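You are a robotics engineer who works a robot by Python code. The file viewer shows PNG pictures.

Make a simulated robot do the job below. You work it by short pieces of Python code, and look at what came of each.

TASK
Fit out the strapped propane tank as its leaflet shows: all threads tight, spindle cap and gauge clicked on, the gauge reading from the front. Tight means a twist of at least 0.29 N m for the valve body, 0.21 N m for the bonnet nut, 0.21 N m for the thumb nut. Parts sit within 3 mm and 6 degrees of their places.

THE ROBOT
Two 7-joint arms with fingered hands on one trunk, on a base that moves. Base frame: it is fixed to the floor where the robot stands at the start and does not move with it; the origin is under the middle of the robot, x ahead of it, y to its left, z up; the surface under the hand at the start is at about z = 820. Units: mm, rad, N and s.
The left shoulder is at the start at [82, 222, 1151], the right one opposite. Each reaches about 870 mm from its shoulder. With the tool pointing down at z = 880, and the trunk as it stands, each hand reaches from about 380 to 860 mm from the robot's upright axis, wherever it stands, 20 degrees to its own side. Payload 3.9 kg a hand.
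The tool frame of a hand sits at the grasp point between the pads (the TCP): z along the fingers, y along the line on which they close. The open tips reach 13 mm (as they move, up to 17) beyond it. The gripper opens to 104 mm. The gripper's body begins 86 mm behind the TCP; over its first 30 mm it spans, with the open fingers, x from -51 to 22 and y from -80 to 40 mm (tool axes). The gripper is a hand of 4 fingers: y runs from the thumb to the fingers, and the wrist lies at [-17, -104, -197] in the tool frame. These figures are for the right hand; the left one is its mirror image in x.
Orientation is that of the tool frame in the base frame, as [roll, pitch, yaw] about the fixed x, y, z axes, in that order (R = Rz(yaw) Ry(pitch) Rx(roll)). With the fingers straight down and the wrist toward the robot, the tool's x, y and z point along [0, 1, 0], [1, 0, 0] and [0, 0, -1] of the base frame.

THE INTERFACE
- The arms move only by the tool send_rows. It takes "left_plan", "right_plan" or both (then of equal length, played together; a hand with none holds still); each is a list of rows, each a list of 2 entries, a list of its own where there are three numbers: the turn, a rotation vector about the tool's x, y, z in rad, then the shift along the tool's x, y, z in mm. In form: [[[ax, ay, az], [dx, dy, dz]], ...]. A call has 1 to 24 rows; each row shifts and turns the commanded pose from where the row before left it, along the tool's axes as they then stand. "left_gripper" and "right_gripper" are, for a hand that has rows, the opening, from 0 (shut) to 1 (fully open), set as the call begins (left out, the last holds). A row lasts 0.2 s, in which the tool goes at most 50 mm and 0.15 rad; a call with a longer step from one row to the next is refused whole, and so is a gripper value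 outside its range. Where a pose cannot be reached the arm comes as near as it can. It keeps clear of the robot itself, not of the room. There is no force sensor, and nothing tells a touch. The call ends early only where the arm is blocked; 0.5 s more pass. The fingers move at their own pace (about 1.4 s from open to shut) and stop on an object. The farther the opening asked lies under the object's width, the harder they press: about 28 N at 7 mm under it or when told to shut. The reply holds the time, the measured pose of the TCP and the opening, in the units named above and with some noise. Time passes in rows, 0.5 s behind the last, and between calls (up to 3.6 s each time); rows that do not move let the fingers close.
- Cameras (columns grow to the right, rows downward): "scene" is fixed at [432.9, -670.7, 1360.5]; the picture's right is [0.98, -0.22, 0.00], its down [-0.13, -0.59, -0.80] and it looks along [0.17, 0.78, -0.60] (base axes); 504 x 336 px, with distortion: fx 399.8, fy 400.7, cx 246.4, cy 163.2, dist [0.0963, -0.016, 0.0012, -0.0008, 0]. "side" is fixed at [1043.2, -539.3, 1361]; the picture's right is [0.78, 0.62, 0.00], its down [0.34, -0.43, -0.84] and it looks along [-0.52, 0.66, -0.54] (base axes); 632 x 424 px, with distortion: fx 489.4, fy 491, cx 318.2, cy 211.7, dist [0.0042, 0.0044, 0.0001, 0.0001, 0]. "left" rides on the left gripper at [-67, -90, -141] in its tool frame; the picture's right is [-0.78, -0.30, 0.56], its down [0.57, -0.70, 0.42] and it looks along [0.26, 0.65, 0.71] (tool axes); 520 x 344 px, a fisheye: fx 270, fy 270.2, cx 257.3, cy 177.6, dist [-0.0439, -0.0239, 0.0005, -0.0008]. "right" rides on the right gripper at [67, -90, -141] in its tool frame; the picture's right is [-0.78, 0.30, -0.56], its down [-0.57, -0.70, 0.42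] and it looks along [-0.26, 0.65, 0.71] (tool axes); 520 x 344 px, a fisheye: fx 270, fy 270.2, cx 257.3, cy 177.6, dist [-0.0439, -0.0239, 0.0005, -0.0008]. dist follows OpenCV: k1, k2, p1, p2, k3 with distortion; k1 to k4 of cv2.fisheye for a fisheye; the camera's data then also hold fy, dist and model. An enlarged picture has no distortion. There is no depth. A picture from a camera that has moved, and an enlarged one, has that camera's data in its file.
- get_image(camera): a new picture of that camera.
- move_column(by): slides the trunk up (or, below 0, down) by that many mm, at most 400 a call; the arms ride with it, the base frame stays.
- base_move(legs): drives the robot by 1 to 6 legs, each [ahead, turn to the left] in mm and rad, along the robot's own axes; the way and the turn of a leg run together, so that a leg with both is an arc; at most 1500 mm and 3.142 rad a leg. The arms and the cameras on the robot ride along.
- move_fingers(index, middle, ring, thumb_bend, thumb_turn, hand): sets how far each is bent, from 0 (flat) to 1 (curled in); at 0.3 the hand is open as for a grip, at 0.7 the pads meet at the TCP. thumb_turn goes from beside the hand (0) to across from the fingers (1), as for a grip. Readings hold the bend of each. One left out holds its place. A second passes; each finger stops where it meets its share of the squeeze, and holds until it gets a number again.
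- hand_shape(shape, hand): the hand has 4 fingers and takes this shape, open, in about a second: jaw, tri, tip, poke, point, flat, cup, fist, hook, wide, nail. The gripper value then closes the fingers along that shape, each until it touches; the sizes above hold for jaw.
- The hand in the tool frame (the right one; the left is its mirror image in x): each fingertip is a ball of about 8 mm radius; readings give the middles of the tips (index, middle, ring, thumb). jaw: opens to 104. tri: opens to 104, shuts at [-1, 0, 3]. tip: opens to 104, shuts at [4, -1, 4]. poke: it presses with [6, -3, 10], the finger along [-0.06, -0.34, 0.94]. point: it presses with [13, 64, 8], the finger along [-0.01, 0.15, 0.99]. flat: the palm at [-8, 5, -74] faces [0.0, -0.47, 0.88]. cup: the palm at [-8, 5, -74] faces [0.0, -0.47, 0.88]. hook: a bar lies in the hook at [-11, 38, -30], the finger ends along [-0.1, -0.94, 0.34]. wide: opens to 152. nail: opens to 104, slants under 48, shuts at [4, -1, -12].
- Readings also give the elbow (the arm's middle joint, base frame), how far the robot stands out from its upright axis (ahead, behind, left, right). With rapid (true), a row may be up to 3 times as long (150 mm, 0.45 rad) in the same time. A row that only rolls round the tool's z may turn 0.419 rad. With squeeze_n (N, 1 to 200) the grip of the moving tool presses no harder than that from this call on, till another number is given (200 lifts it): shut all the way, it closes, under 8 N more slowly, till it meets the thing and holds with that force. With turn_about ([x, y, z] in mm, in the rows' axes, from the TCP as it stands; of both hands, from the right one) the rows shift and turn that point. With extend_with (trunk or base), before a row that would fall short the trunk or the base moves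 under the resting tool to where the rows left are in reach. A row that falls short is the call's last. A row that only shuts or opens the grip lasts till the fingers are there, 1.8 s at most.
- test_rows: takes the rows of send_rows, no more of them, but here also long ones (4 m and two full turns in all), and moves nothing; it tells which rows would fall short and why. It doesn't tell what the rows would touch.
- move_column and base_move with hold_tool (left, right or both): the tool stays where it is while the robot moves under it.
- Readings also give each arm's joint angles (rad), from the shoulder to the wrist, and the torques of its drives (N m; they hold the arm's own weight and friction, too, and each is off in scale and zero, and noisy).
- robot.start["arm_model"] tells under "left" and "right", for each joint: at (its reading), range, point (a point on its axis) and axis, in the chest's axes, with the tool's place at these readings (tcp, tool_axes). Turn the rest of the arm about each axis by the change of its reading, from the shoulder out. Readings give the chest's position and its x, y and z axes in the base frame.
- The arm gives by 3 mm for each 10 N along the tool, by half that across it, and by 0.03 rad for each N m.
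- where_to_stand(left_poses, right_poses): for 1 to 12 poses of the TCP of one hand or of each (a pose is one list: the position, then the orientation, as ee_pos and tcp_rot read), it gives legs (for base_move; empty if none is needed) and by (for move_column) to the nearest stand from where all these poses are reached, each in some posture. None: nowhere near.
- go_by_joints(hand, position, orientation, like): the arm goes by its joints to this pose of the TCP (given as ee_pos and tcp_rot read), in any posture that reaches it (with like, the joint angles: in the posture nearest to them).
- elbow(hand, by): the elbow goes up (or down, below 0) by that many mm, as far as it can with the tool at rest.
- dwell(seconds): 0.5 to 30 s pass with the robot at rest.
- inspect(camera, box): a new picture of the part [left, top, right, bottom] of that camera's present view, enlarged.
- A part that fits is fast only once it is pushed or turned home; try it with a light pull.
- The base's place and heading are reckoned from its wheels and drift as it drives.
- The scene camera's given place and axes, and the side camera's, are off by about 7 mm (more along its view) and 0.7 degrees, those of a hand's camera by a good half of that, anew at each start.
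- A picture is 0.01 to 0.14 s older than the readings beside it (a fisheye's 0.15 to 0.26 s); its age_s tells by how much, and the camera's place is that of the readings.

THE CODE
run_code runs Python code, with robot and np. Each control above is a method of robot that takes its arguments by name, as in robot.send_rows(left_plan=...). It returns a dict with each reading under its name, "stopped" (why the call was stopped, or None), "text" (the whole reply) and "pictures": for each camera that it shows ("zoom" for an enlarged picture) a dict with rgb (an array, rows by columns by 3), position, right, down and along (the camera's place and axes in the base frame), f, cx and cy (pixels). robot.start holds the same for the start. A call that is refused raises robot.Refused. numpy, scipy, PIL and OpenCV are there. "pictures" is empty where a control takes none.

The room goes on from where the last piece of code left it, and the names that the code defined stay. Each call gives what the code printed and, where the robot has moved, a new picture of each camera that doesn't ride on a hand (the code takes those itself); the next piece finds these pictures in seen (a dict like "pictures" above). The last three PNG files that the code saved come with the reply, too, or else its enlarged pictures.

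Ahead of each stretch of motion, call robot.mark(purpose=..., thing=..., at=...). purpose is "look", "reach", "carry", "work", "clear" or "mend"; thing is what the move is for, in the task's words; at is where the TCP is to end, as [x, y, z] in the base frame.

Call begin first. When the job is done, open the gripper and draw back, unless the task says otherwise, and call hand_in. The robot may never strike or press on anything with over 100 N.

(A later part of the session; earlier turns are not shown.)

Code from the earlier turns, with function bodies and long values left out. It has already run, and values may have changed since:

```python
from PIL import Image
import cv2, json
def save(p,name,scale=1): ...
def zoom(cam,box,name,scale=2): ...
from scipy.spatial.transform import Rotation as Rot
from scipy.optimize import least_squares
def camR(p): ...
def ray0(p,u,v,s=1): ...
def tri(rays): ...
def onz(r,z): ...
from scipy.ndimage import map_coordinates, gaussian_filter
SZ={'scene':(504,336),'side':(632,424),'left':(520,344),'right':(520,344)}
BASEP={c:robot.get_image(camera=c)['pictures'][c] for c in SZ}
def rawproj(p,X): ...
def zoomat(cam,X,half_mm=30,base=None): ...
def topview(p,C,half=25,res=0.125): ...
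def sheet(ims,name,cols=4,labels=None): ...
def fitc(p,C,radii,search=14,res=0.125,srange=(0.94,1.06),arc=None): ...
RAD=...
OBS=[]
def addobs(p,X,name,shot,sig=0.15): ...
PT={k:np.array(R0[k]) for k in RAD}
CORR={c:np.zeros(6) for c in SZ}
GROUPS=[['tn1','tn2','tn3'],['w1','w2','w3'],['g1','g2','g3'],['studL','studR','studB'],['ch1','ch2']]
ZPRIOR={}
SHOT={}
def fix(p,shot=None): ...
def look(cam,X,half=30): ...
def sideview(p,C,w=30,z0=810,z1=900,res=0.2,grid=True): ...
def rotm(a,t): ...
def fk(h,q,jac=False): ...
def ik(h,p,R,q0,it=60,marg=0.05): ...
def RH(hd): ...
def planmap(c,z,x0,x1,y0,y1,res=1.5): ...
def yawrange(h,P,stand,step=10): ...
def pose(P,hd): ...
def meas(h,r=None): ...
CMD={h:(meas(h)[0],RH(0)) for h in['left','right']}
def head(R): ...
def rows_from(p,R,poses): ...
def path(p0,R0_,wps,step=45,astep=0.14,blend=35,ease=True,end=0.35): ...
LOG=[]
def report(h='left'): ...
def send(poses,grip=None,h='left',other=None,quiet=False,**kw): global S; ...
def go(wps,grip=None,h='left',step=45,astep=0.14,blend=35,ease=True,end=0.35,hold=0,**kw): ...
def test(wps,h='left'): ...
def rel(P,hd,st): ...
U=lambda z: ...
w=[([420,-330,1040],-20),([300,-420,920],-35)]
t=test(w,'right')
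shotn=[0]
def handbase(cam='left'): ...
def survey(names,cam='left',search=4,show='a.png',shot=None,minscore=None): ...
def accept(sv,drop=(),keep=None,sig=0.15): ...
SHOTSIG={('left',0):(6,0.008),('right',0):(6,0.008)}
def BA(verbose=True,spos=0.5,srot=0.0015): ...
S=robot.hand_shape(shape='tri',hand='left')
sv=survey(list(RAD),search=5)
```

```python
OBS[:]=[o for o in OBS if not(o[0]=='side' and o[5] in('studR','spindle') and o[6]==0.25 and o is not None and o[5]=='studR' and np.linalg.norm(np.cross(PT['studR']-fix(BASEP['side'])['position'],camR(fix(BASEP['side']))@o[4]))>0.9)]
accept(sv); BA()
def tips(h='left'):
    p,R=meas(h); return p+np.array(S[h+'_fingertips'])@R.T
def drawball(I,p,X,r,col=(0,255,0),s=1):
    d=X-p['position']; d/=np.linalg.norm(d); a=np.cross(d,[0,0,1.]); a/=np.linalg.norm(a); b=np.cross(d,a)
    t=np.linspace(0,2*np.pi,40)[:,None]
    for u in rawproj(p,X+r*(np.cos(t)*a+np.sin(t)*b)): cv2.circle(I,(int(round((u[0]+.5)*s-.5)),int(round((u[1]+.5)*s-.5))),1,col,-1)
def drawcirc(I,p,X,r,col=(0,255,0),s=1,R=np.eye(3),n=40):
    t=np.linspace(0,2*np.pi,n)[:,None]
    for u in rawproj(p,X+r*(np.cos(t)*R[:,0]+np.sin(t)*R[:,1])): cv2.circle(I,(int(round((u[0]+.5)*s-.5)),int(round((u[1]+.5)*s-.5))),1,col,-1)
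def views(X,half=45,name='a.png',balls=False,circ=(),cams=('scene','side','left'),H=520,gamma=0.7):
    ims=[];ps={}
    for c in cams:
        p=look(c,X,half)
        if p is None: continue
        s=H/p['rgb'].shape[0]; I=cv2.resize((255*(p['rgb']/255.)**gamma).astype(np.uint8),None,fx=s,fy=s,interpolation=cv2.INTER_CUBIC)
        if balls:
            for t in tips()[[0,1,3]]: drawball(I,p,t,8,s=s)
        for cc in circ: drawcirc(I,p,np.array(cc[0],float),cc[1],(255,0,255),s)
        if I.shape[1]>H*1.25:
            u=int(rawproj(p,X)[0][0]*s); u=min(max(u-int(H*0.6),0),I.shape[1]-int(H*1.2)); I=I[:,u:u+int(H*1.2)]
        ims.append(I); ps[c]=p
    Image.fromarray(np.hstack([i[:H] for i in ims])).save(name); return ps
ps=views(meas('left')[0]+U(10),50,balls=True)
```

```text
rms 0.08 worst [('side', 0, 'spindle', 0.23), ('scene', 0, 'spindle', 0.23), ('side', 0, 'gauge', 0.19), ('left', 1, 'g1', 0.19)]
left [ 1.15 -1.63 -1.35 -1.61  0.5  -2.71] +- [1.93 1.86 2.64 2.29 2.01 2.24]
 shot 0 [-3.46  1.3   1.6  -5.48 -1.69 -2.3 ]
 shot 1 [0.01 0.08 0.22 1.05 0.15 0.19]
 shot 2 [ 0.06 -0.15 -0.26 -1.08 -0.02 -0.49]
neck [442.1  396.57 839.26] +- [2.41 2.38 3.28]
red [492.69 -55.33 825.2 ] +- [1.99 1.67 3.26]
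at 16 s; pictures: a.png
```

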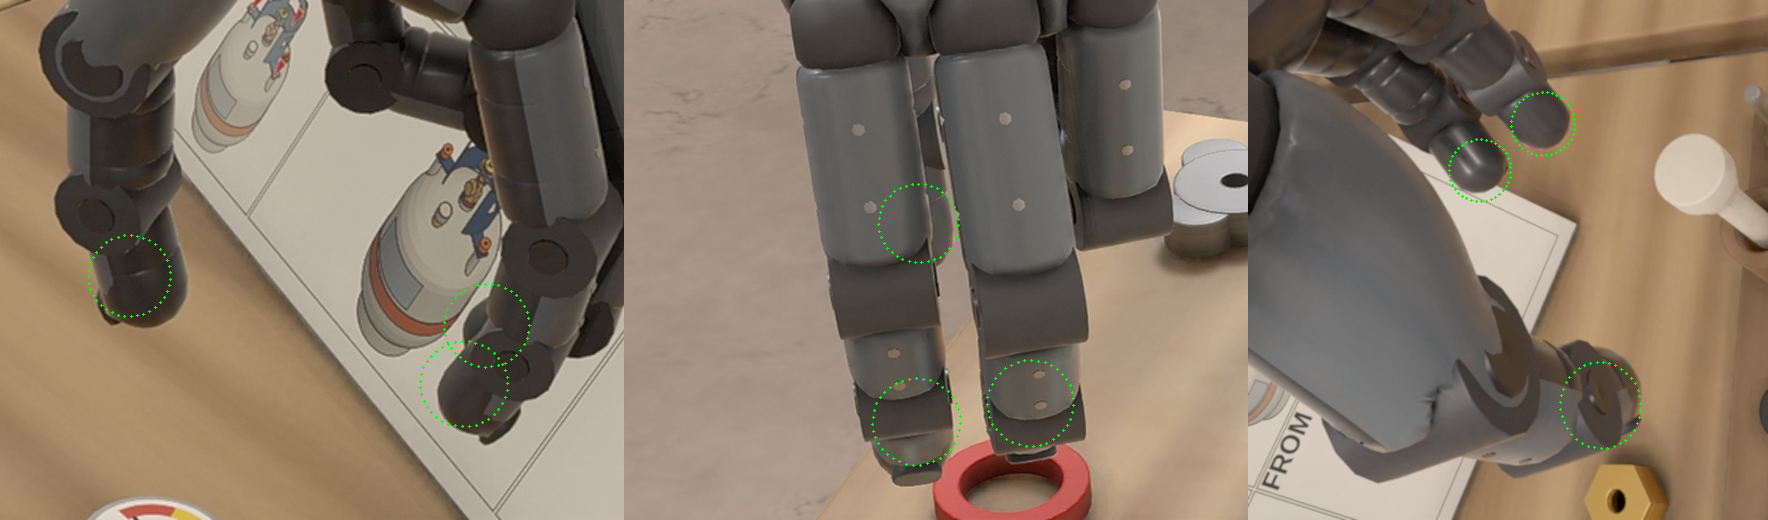

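```python
import inspect as _i
PRIOR={}
def BA(verbose=True,spos=0.5,srot=0.0015):
    names=sorted({o[5] for o in OBS}); cams=list(SZ)
    shots=sorted({(o[0],o[1]) for o in OBS if o[0] in('left','right')},key=str)
    ni={k:i for i,k in enumerate(names)}; si={k:i for i,k in enumerate(shots)}
    ci=np.array([cams.index(o[0]) for o in OBS]); pi=np.array([ni[o[5]] for o in OBS]); sh=np.array([si.get((o[0],o[1]),len(shots)) for o in OBS])
    P0=np.array([o[2] for o in OBS]); Rm=np.array([o[3] for o in OBS]); D=np.array([o[4] for o in OBS]); sg=np.array([o[6] for o in OBS])
    SS=np.array([[SHOTSIG.get(s,(spos,srot))[0]]*3+[1000*SHOTSIG.get(s,(spos,srot))[1]]*3 for s in shots])
    Pi=np.array([PRIOR[k][0] if k in PRIOR else PT[k] for k in names]); Ps=np.array([PRIOR[k][1] if k in PRIOR else 100 for k in names])[:,None]
    def un(x): return x[:24].reshape(4,6),x[24:24+6*len(shots)].reshape(-1,6),x[24+6*len(shots):].reshape(-1,3)
    def err(x):
        C,S_,P=un(x); c=C[ci]+np.r_[S_,np.zeros((1,6))][sh]
        o=P0+np.einsum('nij,nj->ni',Rm,c[:,:3]); d=np.einsum('nij,nj->ni',Rm,Rot.from_rotvec(c[:,3:]/1000).apply(D))
        return np.cross(P[pi]-o,d)
    def f(x):
        C,S_,P=un(x); e=err(x)/sg[:,None]; nn=np.linalg.norm(e,axis=1,keepdims=True); e=e/np.sqrt(np.maximum(1,nn/2.5))
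        r=[e.ravel(),(C[:2]/[9,9,14,12,12,12]).ravel(),(C[2:]/[2.5,2.5,4,4,4,4]).ravel(),(S_/SS).ravel()]
        for g in GROUPS:
            z=[P[ni[k],2] for k in g if k in ni]
            if len(z)>1: r.append((np.array(z)-np.mean(z))/0.1)
        r.append([(P[ni[k],2]-z)/s for k,(z,s) in ZPRIOR.items() if k in ni])
        r.append(((P-Pi)/Ps).ravel())
        return np.concatenate(r)
    x0=np.r_[np.ravel([CORR[c] for c in cams]),np.ravel([SHOT.get(s,np.zeros(6)) for s in shots]),np.ravel([PT[k] for k in names])]
    s=least_squares(f,x0,method='lm'); C,S_,P=un(s.x)
    for i,c in enumerate(cams): CORR[c]=C[i]
    for k in names: PT[k]=P[ni[k]]
    for k in shots: SHOT[k]=S_[si[k]]
    e=np.linalg.norm(err(s.x),axis=1); cov=np.linalg.inv(s.jac.T@s.jac); sd=np.sqrt(np.diag(cov)); sC,sS,sP=un(sd)
    if verbose:
        print('rms %.2f'%np.sqrt((e**2).mean()),'worst',[(OBS[i][0],OBS[i][1],OBS[i][5],float(round(e[i],2))) for i in np.argsort(-e)[:4]])
        print('left',C[2],'+-',sC[2]); 
        for k in shots:
            if k[0]=='left' and k[1]>=shotn[0]-2: print(' shot',k[1],SHOT[k])
        for k in (names if verbose>1 else ['neck','red']): print(k,PT[k],'+-',sP[ni[k]])
def addpix(p,u,v,name,shot,sig,H=520):
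    raw=p['raw']; o,d=ray0(raw,u,v,H/raw['rgb'].shape[0]); addobs(raw,o+d*300,name,shot,sig)
T3=tips()
for k,i in [('i2',0),('m2',1),('t2',3)]: PT[k]=T3[i]; PRIOR[k]=(T3[i],0.6)
def cropoff(p,X,H=520):
    s=H/p['rgb'].shape[0]; W=int(round(p['rgb'].shape[1]*s))
    if W<=H*1.25: return 0
    u=int(rawproj(p,X)[0][0]*s); return min(max(u-int(H*0.6),0),W-int(H*1.2))
X=meas('left')[0]+U(10)
o=cropoff(ps['scene'],X); addpix(ps['scene'],146+o,286,'t2',0,0.5); addpix(ps['scene'],476+o,397,'i2',0,0.5)
o=cropoff(ps['side'],X)-624; addpix(ps['side'],910+o,436,'i2',0,0.6); addpix(ps['side'],1028+o,415,'m2',0,0.8)
addpix(ps['left'],1479-1248,165,'m2',2,0.4); addpix(ps['left'],1540-1248,120,'i2',2,0.4)
BA(2)
ps=views(meas('left')[0]+U(10),50,balls=True)
```

```text
rms 0.21 worst [('side', 0, 'i2', 1.64), ('side', 0, 'm2', 0.86), ('left', 2, 'i2', 0.57), ('scene', 0, 'i2', 0.55)]
left [ 1.49 -0.66 -3.16 -2.67 -0.3  -2.33] +- [0.76 0.7  0.92 2.11 1.82 1.94]
 shot 0 [-3.75  1.19  1.54 -4.89 -1.22 -2.92]
 shot 1 [-0.03  0.17  0.31  1.28  0.15  0.1 ]
 shot 2 [ 0.12 -0.21 -0.37 -1.48 -0.15 -0.32]
bonnet [ 697.18 -119.73  837.39] +- [0.59 0.56 0.74]
cap [ 610.52 -325.61  834.24] +- [0.59 0.66 0.77]
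ch1 [679.51 437.59 823.01] +- [1.61 1.75 0.87]
ch2 [867.41 377.25 823.03] +- [1.6  1.67 0.86]
g1 [ 603.05 -105.77  837.57] +- [0.57 0.56 0.74]
g2 [ 627.38 -135.51  837.56] +- [0.54 0.53 0.73]
g3 [ 647.86 -187.87  837.54] +- [0.52 0.51 0.74]
gauge [681.43 -43.14 836.53] +- [0.67 0.64 0.75]
gpin [363.54 365.13 820.9 ] +- [1.61 1.74 1.01]
green [523.34 125.85 840.42] +- [0.97 0.98 0.79]
i2 [ 668.53 -230.51 1020.01] +- [0.46 0.45 0.47]
m2 [ 680.47 -213.07 1020.11] +- [0.48 0.46 0.48]
neck [440.25 395.94 841.42] +- [1.58 1.67 0.91]
red [490.9  -54.4  827.38] +- [0.72 0.71 0.79]
spindle [ 694.45 -293.31  890.33] +- [0.57 0.59 0.66]
studB [559.49 444.8  844.39] +- [1.62 1.76 0.89]
studL [371.71 504.93 844.4 ] +- [1.88 1.98 0.9 ]
studR [467.47 270.31 844.39] +- [1.3  1.35 0.89]
t2 [ 618.79 -182.77 1020.66] +- [0.48 0.55 0.51]
tn1 [652.6  208.72 835.46] +- [1.11 1.14 0.77]
tn2 [623.26  82.56 835.47] +- [0.86 0.85 0.76]
tn3 [ 528.18 -129.06  835.46] +- [0.6  0.6  0.76]
tube [ 675.21 -246.56  937.58] +- [0.51 0.51 0.59]
valve [ 586.91 -253.34  883.7 ] +- [0.52 0.54 0.67]
w1 [561.38  32.67 838.42] +- [0.78 0.77 0.75]
w2 [580.39 -13.88 838.4 ] +- [0.7  0.69 0.75]
w3 [599.39 -60.48 838.4 ] +- [0.63 0.61 0.74]
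wheel [435.97 101.42 832.29] +- [1.02 1.01 0.84]
yellow [542.37  79.22 839.44] +- [0.87 0.87 0.78]
at 16 s; pictures: a.png
```

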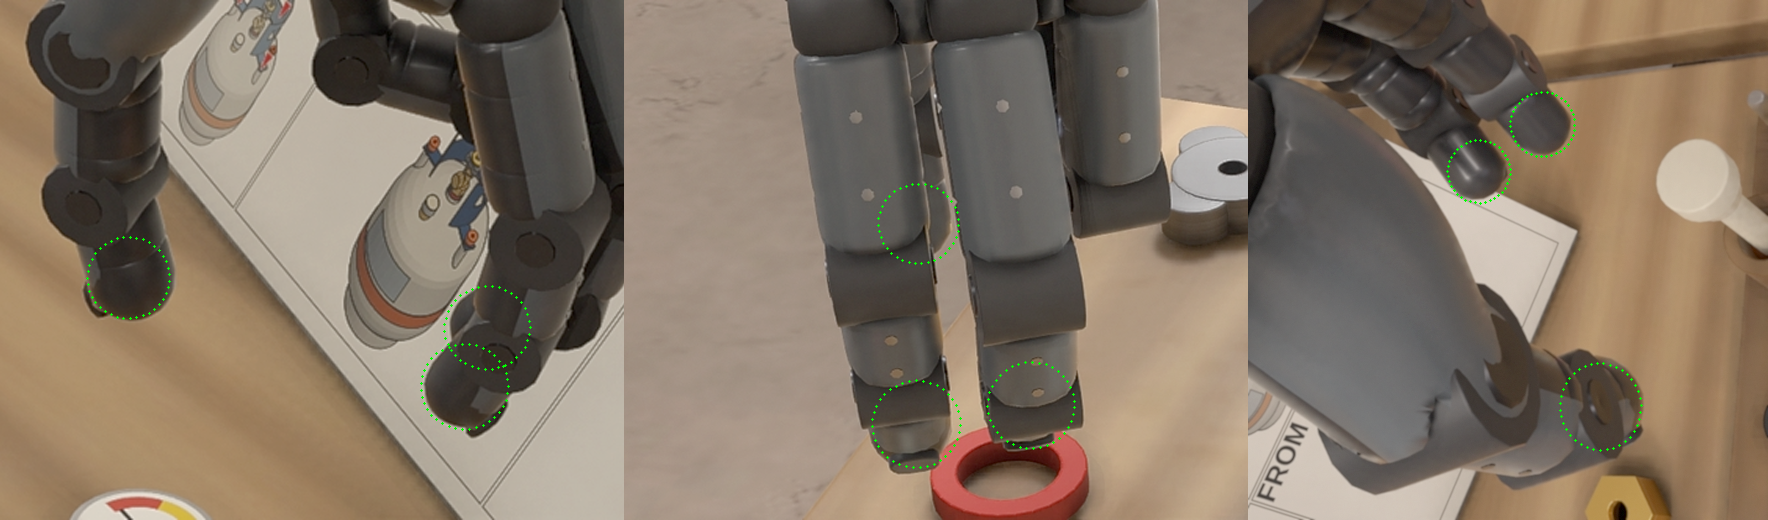

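```python
def sync(h='left',g=1.0,gr=0.8):
    p,R=meas(h); pc,Rc=CMD[h]
    CMD[h]=(pc+g*(p-pc),Rot.from_rotvec(gr*Rot.from_matrix(R@Rc.T).as_rotvec()).as_matrix()@Rc)
def tcp_for(X,hd,off):
    R=RH(hd) if np.isscalar(hd) else hd
    return np.array(X,float)-R@np.array(off,float)
def fing(): print('bend',S['left_bend'],'tips',S['left_fingertips'],'w',S['left_gripper_width'],'tq',S['left_joint torques'])
OFF=np.array([0.5,0,3.7])
sync()
P=tcp_for(PT['tube']-U(5),-35,OFF)
go([(P+U(35),-35),(P,-35)],grip=0.42,step=25,blend=25)
fing()
ps=views(PT['tube']-U(5),40,balls=True,circ=[(PT['tube'],13)])
sv=survey(['g2','g3','bonnet','valve','spindle','cap','tube'],search=3,show='b.png')
```

```text
t=17.9 left at [ 676.7 -246.4  938.4] hd -35.3 | meas-cmd [1.78 0.57 2.12] rot(mrad) [-4.28 -2.6  -5.93] | w 43.4 stop None
bend [0.53, 0.54, 0.95, 0.52, 1.0] tips [[-8.8, 29.8, 4.7], [10.9, 28.8, 2.8], [29.8, -7.2, -53.7], [-0.4, -29.7, 3.1]] w 43.4 tq [17.54, 1.65, 9.31, 4.27, -1.2, 0.58, -0.05]
shot 3 {'g3': [3.1, 3.7], 'valve': [2.7, 3.0], 'spindle': [3.7, 2.6], 'cap': [2.6, 2.5], 'tube': [-3.0, 2.6]}
at 18 s; pictures: scene, side, a.png, b.png
```

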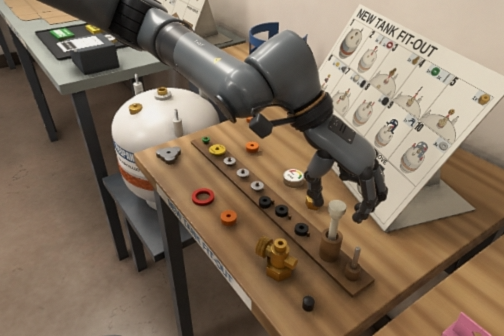

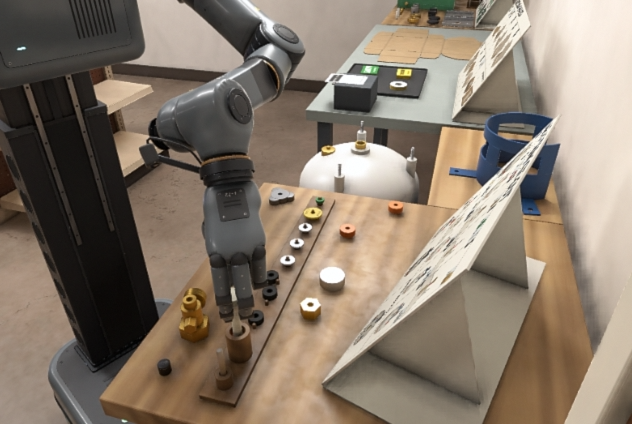

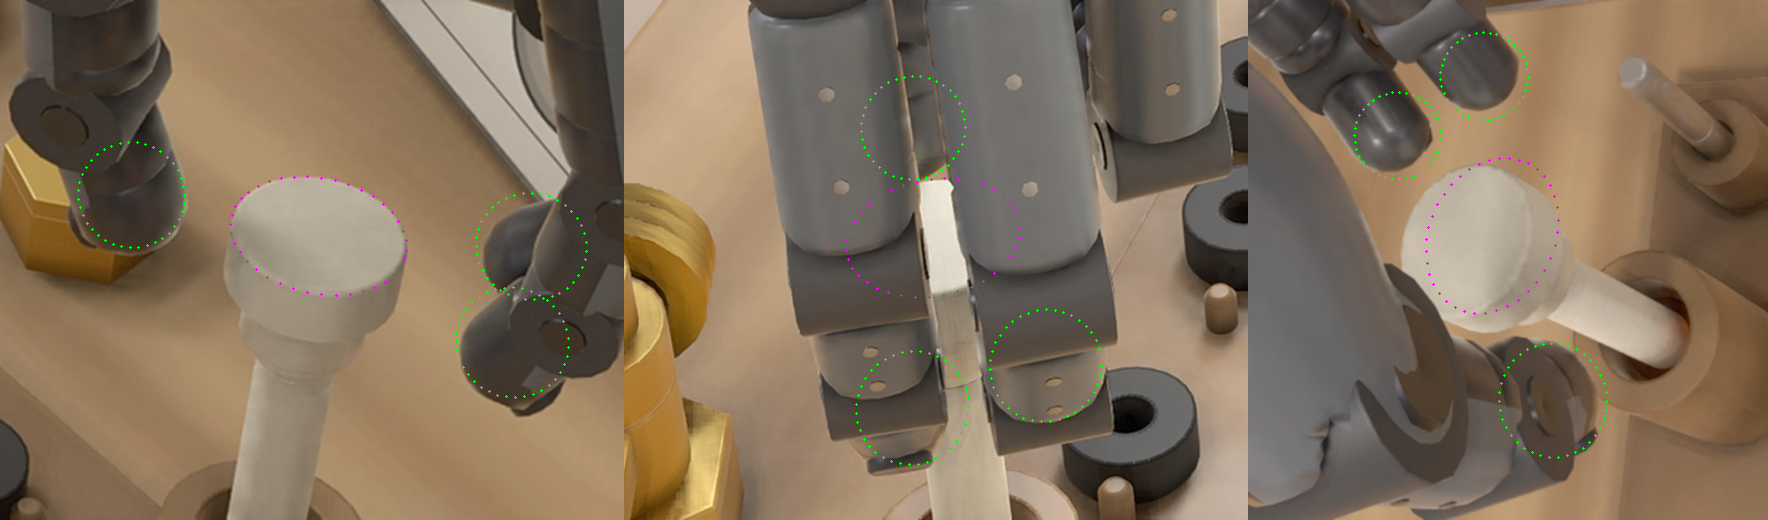

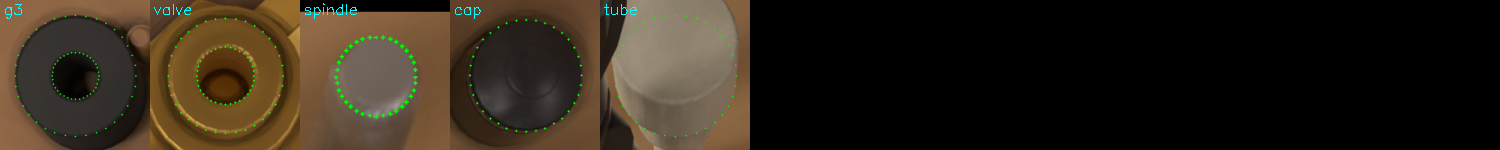

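```python
def dwell(s=0.5):
    global S
    S=robot.dwell(seconds=s); LOG.append((CMD['left'],{k:v for k,v in S.items() if k!='pictures'})); report()
def fkworld(r=None):
    r=r or S; p,R,_=fk('left',r['left_joint angles']); C=np.array(r['chest axes']).T
    return C@p+r['chest position'],C@R
b=handbase(); print(b['position'],b['age_s'])
for i in range(3):
    dwell(); b=handbase(); p,R=meas('left'); print('   cam-tool',R.T@(b['position']-p),b['age_s'],'fk',fkworld()[0],S['chest position'],S['left_joint angles'],S['left_fingertips'])
    sv=survey(['g3','valve','spindle','cap'],search=5,show=None)
```

```text
[ 564.8 -247.4 1079.7] 0.235
t=18.4 left at [ 676.6 -246.4  938.4] hd -35.3 | meas-cmd [1.68 0.57 2.12] rot(mrad) [-3.13 -0.97 -5.93] | w 43.4 stop None
   cam-tool [ -65.77  -90.25 -141.4 ] 0.214 fk [ 677.21 -244.93  939.46] [63.4, -116.7, 1258.5] [0.913, 0.433, -1.047, 1.546, 0.585, -1.101, 0.73] [[-8.8, 29.8, 4.7], [10.9, 28.8, 2.8], [29.8, -7.2, -53.7], [-0.4, -29.7, 3.1]]
shot 4 {'g3': [2.5, 2.5], 'valve': [2.2, 2.1], 'spindle': [2.8, 1.8], 'cap': [2.1, 1.8]}
t=18.9 left at [ 676.6 -246.5  938.4] hd -35.3 | meas-cmd [1.68 0.47 2.12] rot(mrad) [-4.28 -2.6  -5.93] | w 43.4 stop None
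   cam-tool [ -65.68  -90.03 -141.58] 0.226 fk [ 677.21 -244.93  939.47] [63.4, -116.7, 1258.5] [0.913, 0.433, -1.047, 1.546, 0.585, -1.101, 0.73] [[-8.8, 29.8, 4.7], [10.9, 28.8, 2.8], [29.8, -7.2, -53.7], [-0.4, -29.7, 3.1]]
shot 5 {'g3': [2.5, 2.5], 'valve': [2.2, 2.1], 'spindle': [2.8, 2.0], 'cap': [2.1, 1.9]}
t=19.4 left at [ 676.6 -246.5  938.4] hd -35.3 | meas-cmd [1.68 0.47 2.12] rot(mrad) [-4.28 -2.6  -5.93] | w 43.4 stop None
   cam-tool [ -65.82  -90.05 -141.58] 0.238 fk [ 677.21 -244.97  939.47] [63.4, -116.7, 1258.5] [0.913, 0.433, -1.047, 1.546, 0.585, -1.101, 0.73] [[-8.8, 29.8, 4.7], [10.9, 28.8, 2.8], [29.8, -7.2, -53.7], [-0.4, -29.7, 3.1]]
shot 6 {'g3': [2.5, 2.5], 'valve': [2.1, 2.1], 'spindle': [2.8, 1.7], 'cap': [2.0, 1.9]}
at 19 s; pictures: scene, side, 314_zoom.png, 315_zoom.png, 316_zoom.png
```

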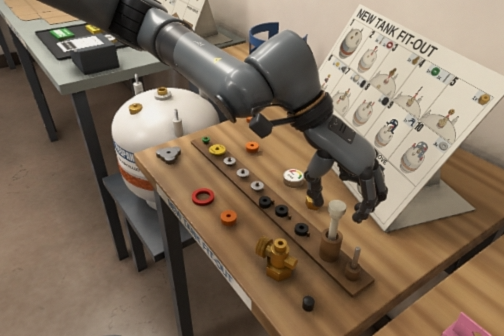

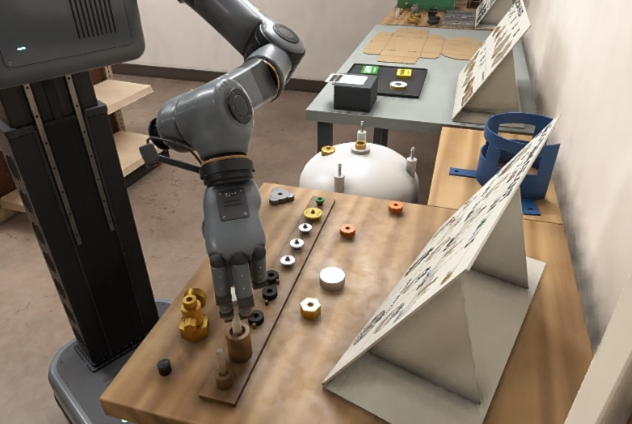

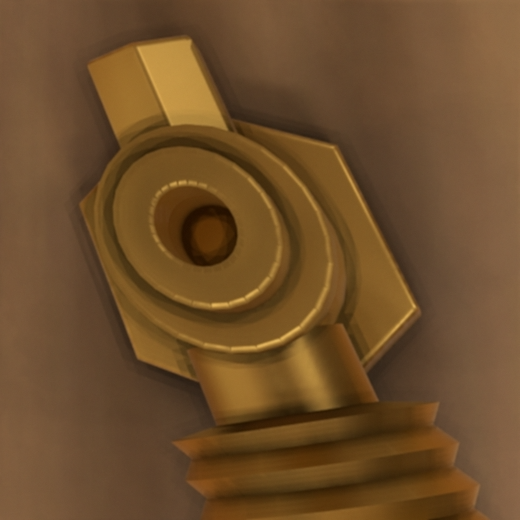

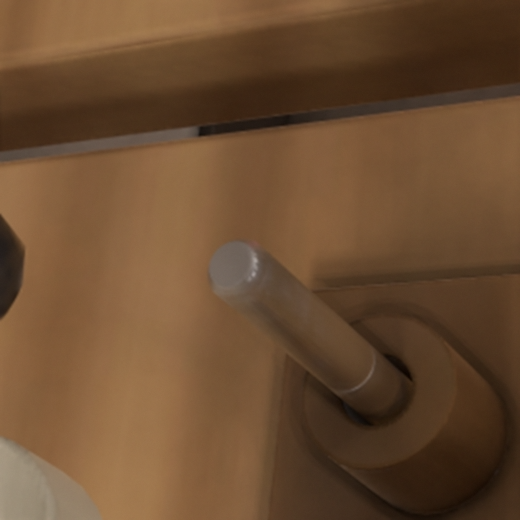

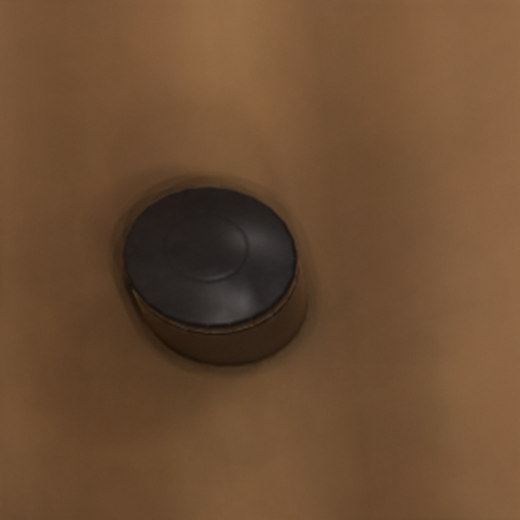

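```python
OBS[:]=[o for o in OBS if not(o[0]=='left' and o[5] in('i2','m2'))]
SHOTSIG['left',2]=(2.5,0.006); SHOTSIG['left',1]=(1.0,0.003)
for k in['i2','m2','t2']: PRIOR[k]=(PRIOR[k][0],1.5)
accept(sv,sig=0.12); BA(spos=0.7,srot=0.002)
ps=views(PT['tube']-U(5),40,balls=True,circ=[(PT['tube'],13)],H=600)
X=PT['tube']-U(5); print([ (c,cropoff(ps[c],X,600)) for c in ps])
```

```text
rms 0.08 worst [('side', 0, 'spindle', 0.24), ('scene', 0, 'spindle', 0.24), ('side', 0, 'gauge', 0.19), ('left', 1, 'g1', 0.19)]
left [ 2.63 -0.11 -1.68 -1.98  0.08 -4.07] +- [1.1  1.24 1.16 2.42 2.3  2.4 ]
 shot 6 [ 0.53 -0.17 -0.43 -0.41  0.28 -1.09]
neck [441.6  393.51 842.07] +- [1.98 2.21 1.32]
red [492.32 -54.41 828.11] +- [1.07 1.14 1.25]
[('scene', 95), ('side', 88), ('left', 0)]
at 19 s; pictures: none, as the robot has not moved
```

View /workdir/runs/start0/a.png

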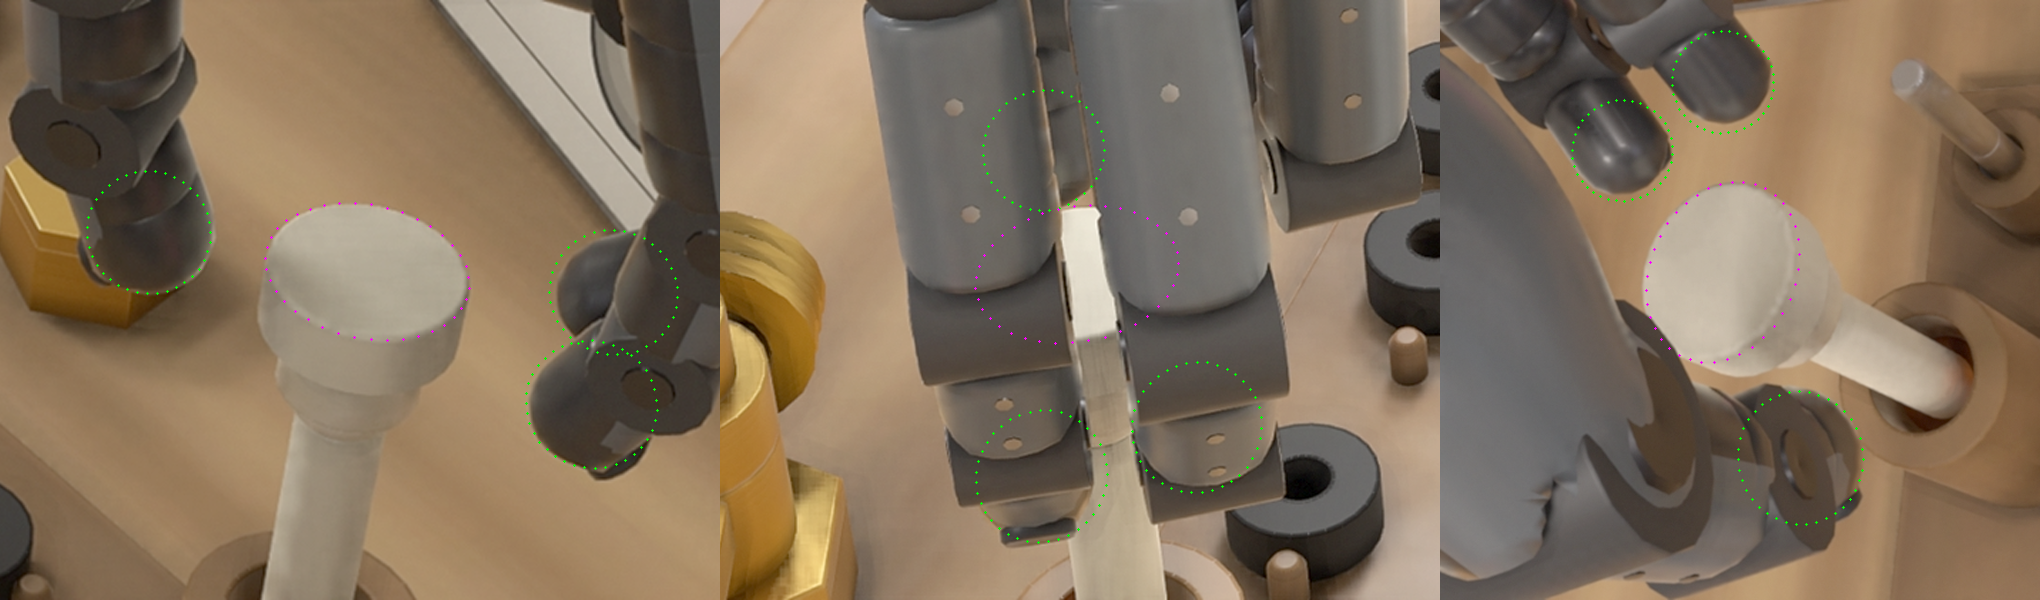

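```python
def nudge(d,grip=None,n=1,hold=0,**kw):
    p,R=CMD['left']; d=np.array(d,float); send([(p+d*(i+1)/n,R) for i in range(n)]+[(p+d,R)]*hold,grip,**kw)
def grip(g,sq=None,n=1):
    kw={} if sq is None else {'squeeze_n':sq}
    send([CMD['left']]*n,g,**kw); fing()
d=tcp_for(PT['tube']-U(5),-35,OFF)-meas('left')[0]; print(d)
nudge(d,grip=0.0,n=1,hold=4,squeeze_n=10); fing()
ps=views(PT['tube']-U(30),65,balls=True,circ=[(PT['tube'],13)])
```

```text
[-1.13  0.65 -1.89]
t=20.9 left at [ 675.  -245.6  938.2] hd -35.3 | meas-cmd [1.21 0.72 3.81] rot(mrad) [-4.28 -2.6  -5.93] | w 17.7 stop None
bend [0.64, 0.64, 0.95, 0.62, 1.0] tips [[-7.5, 15.8, 3.8], [10.4, 15.4, 4.5], [29.8, -7.2, -53.7], [-0.4, -21.1, 3.5]] w 17.7 tq [17.0, 0.87, 9.41, 4.14, -1.24, 0.55, 0.0]
at 21 s; pictures: scene, side, a.png
```

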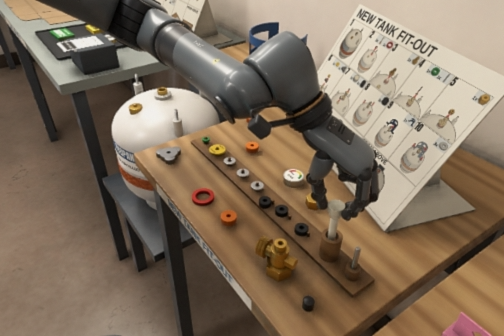

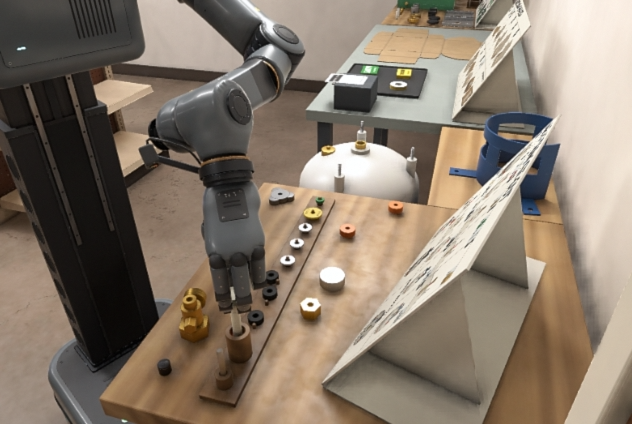

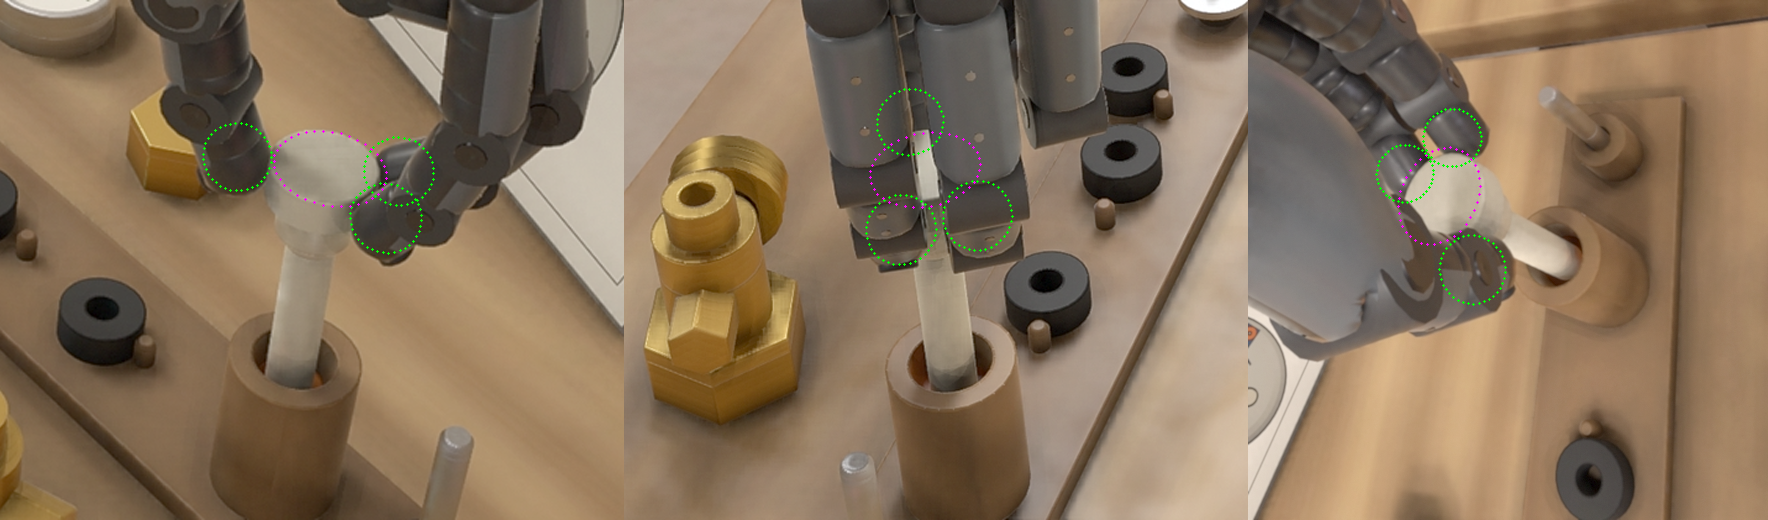

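```python
N=PT['neck']
robot.mark(purpose='carry',thing='dip tube',at=[N[0],N[1],N[2]+11])
p0=CMD['left'][0]
w=[(p0+U(85),-35,20),([600,50,1020],-10,150),(N+U(170),20,40),(N+U(135),20)]
print(test(w))
ps_=path(*CMD['left'],[(p0+U(65),-35)],step=20,end=1.4)+path(p0+U(65),RH(-35),w)
send(ps_+[ps_[-1]]*2); fing()
ps=views(N+U(55),90,balls=True,circ=[(PT['neck'],10.5)])
sv=survey(['neck','gpin','studL','studR','studB','wheel','green','yellow','tn1','ch1'],search=6,show='b.png')
```

```text
every row is in reach
left fingertips at the last pose, as now bent (base frame): [[464.0, 393.0, 972.0], [457.0, 411.0, 972.0], [429.0, 422.0, 1029.0], [426.0, 388.0, 973.0]]
t=26.0 left at [447.5 395.2 976.4] hd 19.8 | meas-cmd [ 5.9   1.69 -0.67] rot(mrad) [ 1.68  1.24 -2.86] | w 17.0 stop None
bend [0.65, 0.64, 1.0, 0.62, 1.0] tips [[-8.0, 15.1, 4.1], [11.4, 15.5, 3.4], [29.4, -3.5, -63.4], [0.2, -19.4, 2.9]] w 17.0 tq [0.14, 7.24, 9.63, 4.02, -1.28, 0.71, 0.03]
shot 7 {'neck': [-0.9, -0.9], 'gpin': [-0.7, -1.2], 'studL': [-0.7, -1.0], 'studR': [-1.6, -1.6], 'studB': [-1.1, -1.7], 'tn1': [-0.5, -1.9], 'ch1': [0.1, -1.6]}
at 26 s; pictures: scene, side, a.png, b.png
```

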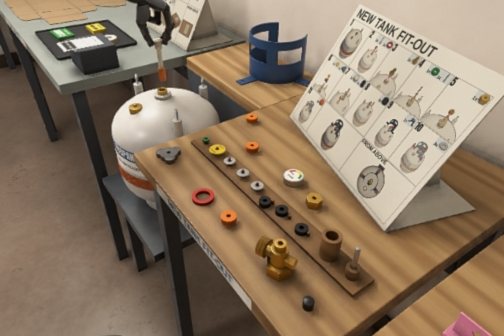

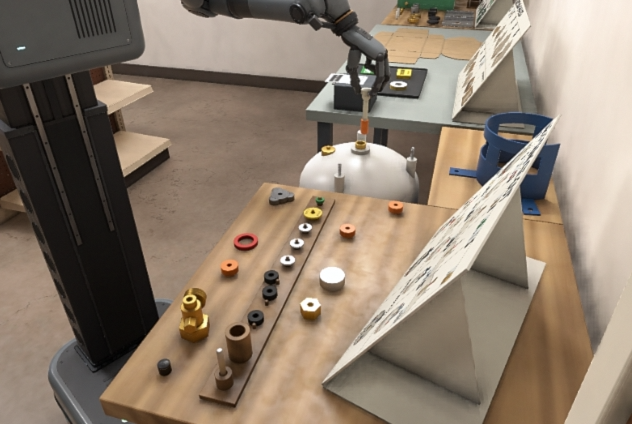

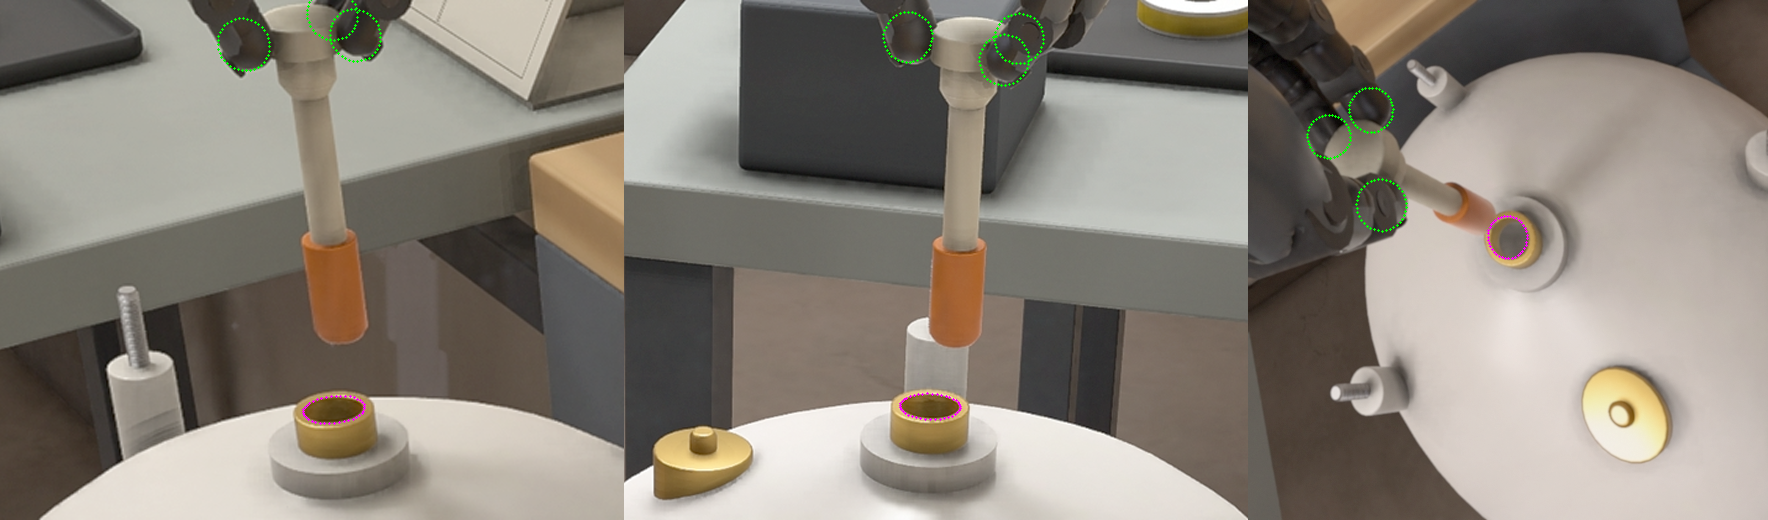

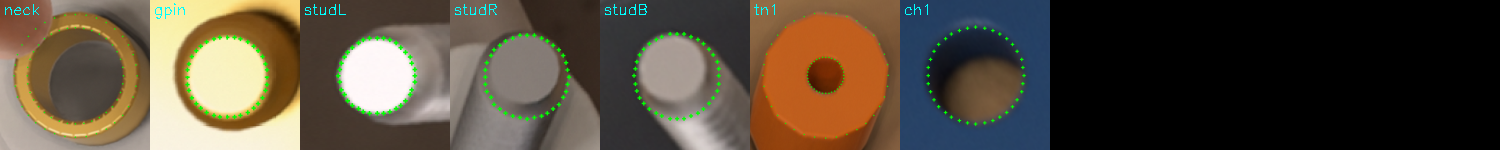

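```python
for k in['studL','studR','studB']: RAD[k]=[3.0]
sv=survey(['neck','gpin','studL','studR','studB','tn1','ch1'],search=3,show='b.png'); accept(sv,sig=0.15); BA(spos=0.7,srot=0.002)
KF={'P':None}
def kf_reset(sp=2.0,sr=0.004):
    KF['P']=np.diag([sp**2]*3+[sr**2]*3); KF['c']=CMD['left'][0].copy()
def kf_update(sp=1.0,sr=0.003):
    p,R=meas('left'); pc,Rc=CMD['left']; r=pc-KF['c']
    Hm=np.eye(6); Hm[:3,3:]=-np.array([[0,-r[2],r[1]],[r[2],0,-r[0]],[-r[1],r[0],0]])
    y=np.r_[p-pc,Rot.from_matrix(R@Rc.T).as_rotvec()]; P=KF['P']+np.diag([0.05**2]*3+[0.0001**2]*3)
    K=P@Hm.T@np.linalg.inv(Hm@P@Hm.T+np.diag([sp**2]*3+[sr**2]*3)); d=K@y; KF['P']=(np.eye(6)-K@Hm)@P
    G=Rot.from_rotvec(d[3:]).as_matrix(); CMD['left']=(KF['c']+G@r+d[:3],G@Rc)
# replay the two free-air stops since the last re-sync
S_now,C_now=S,CMD['left']
for (c,r) in LOG: print(r['time'],np.array(r['left_ee_pos'])-c[0])
A=[];y=[]
for (pc,Rc),r in [LOG[2],LOG[-1]]:
    p,R=meas('left',r); rr=pc-C_now[0]; Hm=np.eye(6); Hm[:3,3:]=-np.array([[0,-rr[2],rr[1]],[rr[2],0,-rr[0]],[-rr[1],rr[0],0]])
    W=np.diag([1]*3+[1/0.003]*3); A.append(W@Hm); y.append(W@np.r_[p-pc,Rot.from_matrix(R@Rc.T).as_rotvec()])
A=np.vstack(A); d=np.linalg.lstsq(A,np.concatenate(y),rcond=None)[0]; print('offset',d[:3],d[3:]*1000)
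CMD['left']=(C_now[0]+d[:3],Rot.from_rotvec(d[3:]).as_matrix()@C_now[1]); KF['P']=np.linalg.inv(A.T@A); KF['c']=CMD['left'][0].copy(); report()
def lateral(p,C,z0,z1,r,search=10,res=0.1):
    """sideways offset of an upright cylinder of radius r, seen between z0 and z1"""
    w=r+search+2; d=np.array(C[:2])-p['position'][:2]; d/=np.linalg.norm(d); e=np.array([d[1],-d[0],0])
    s=np.arange(-w,w,res); z=np.linspace(z0,z1,25)
    X=np.array([C[0],C[1],0])+s[None,:,None]*e+z[:,None,None]*np.array([0,0,1.])
    uv=rawproj(p,X.reshape(-1,3)).astype(np.float32).reshape(len(z),len(s),2)
    I=cv2.remap(p['rgb'].astype(np.float32),uv[...,0],uv[...,1],cv2.INTER_CUBIC)
    g=np.linalg.norm(np.gradient(gaussian_filter(np.sqrt(np.maximum(I,0)+10),(1,2,0)),axis=1),axis=2); g=np.sqrt(g).mean(0)
    best=max((np.interp(c-rr,s,g)*np.interp(c+rr,s,g),c,rr) for c in np.arange(-search,search,0.05) for rr in np.arange(r-0.6,r+0.61,0.1))
    return e,best[1],best[2]
def axisxy(ps,C,z0,z1,r,search=10):
    C=np.array(C,float)
    for it in range(2):
        m={c:lateral(p,C,z0,z1,r,search if it==0 else 2.5) for c,p in ps.items()}
        A=np.array([v[0][:2] for v in m.values()]); b=np.array([v[1] for v in m.values()]); d=np.linalg.lstsq(A,b,rcond=None)[0]; C[:2]+=d
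    print('axis',C[:2],'z',(z0+z1)/2,'res',A@d-b,'r',[round(v[2],1) for v in m.values()]); return C
N=PT['neck']
pp={c:look(c,N+U(40),45) for c in ['scene','side']}; pp['left']=look('left',N+U(50),50); pp['left']=dict(fix(pp['left']['raw'],shotn[0]),raw=pp['left']['raw'])
Fb=axisxy(pp,N,868,880,9.3,12)
pp2={c:look(c,N+U(85),45) for c in ['scene','side']}; pp2['left']=pp['left']
Ft=axisxy(pp2,N,915,935,6,12)
print('neck',N,'float-neck',Fb-N,'upper',Ft-N)
sheet([sideview(pp[c],N,25,830,920,0.2) for c in pp],'a.png',3,list(pp))
```

```text
shot 8 {'neck': [-0.9, -0.9], 'gpin': [-0.8, -1.3], 'studL': [-0.7, -1.0], 'studR': [-0.9, -1.4], 'studB': [-0.3, -1.3], 'tn1': [-0.6, -1.9], 'ch1': [0.0, -1.6]}
rms 0.08 worst [('side', 0, 'spindle', 0.24), ('scene', 0, 'spindle', 0.24), ('right', 0, 'ch1', 0.21), ('side', 0, 'gauge', 0.2)]
left [ 2.8  -0.55 -1.35 -3.67 -0.55 -5.27] +- [1.06 1.14 1.03 1.89 1.87 1.83]
 shot 6 [ 0.43 -0.19 -0.56 -0.13  0.31 -0.89]
 shot 8 [-0.03 -0.07  0.29 -1.01 -0.48 -0.63]
neck [440.77 392.63 842.25] +- [1.32 1.36 1.14]
red [492.21 -55.05 828.41] +- [0.84 0.89 1.11]
3.2 [263.2 700.  163.4]
15.5 [-3.03 -0.31 -2.28]
17.9 [1.78 0.57 2.12]
18.4 [1.68 0.57 2.12]
18.9 [1.68 0.47 2.12]
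19.4 [1.68 0.47 2.12]
20.9 [1.21 0.72 3.81]
26.0 [ 5.9   1.69 -0.67]
offset [ 5.53  1.81 -0.22] [-2.57 -1.08 -5.35]
t=26.0 left at [447.5 395.2 976.4] hd 19.8 | meas-cmd [ 0.37 -0.11 -0.45] rot(mrad) [4.25 2.31 2.48] | w 17.0 stop None
axis [446.98 396.49] z 874.0 res [-0.02  0.01  0.01] r [np.float64(9.0), np.float64(8.7), np.float64(9.0)]
axis [446.96 396.87] z 925.0 res [ 0.03 -0.02 -0.02] r [np.float64(6.0), np.float64(6.1), np.float64(5.9)]
neck [440.77 392.63 842.25] float-neck [6.21 3.86 0.  ] upper [6.18 4.24 0.  ]
at 26 s; pictures: b.png, a.png
```

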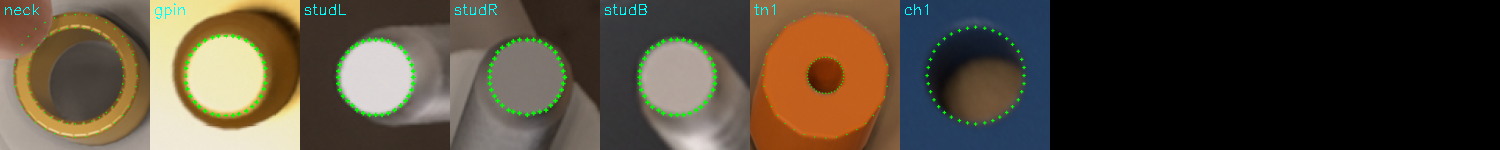

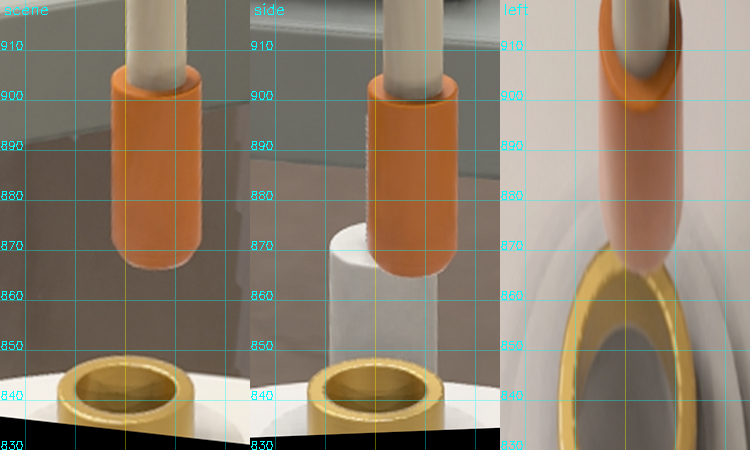

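```python
p0,Rc=CMD['left']; d=np.array([-6.2,-4.0,0]); zt=N[2]+11.0-meas('left')[0][2]
ps_=path(p0,Rc,[(p0+d-U(13),Rc,5),(p0+d-U(40),Rc)],step=8,end=1.4)+path(p0+d-U(40),Rc,[(p0+d+U(zt),Rc)],step=18,end=0.2)
send(ps_+[ps_[-1]]); fing()
ps=views(N+U(5),40,balls=True,circ=[(N+U(10),13),(N,14)])
```

```text
t=29.0 left at [440.4 392.8 854.4] hd 19.8 | meas-cmd [-0.53  1.49  0.7 ] rot(mrad) [4.65 1.2  2.49] | w 16.5 stop None
bend [0.65, 0.64, 1.0, 0.63, 1.0] tips [[-8.0, 15.1, 4.1], [11.4, 15.5, 3.4], [29.4, -3.5, -63.4], [-0.7, -18.7, 3.1]] w 16.5 tq [-0.86, 6.88, 7.82, 5.05, -0.97, 0.45, 0.01]
at 29 s; pictures: scene, side, a.png
```

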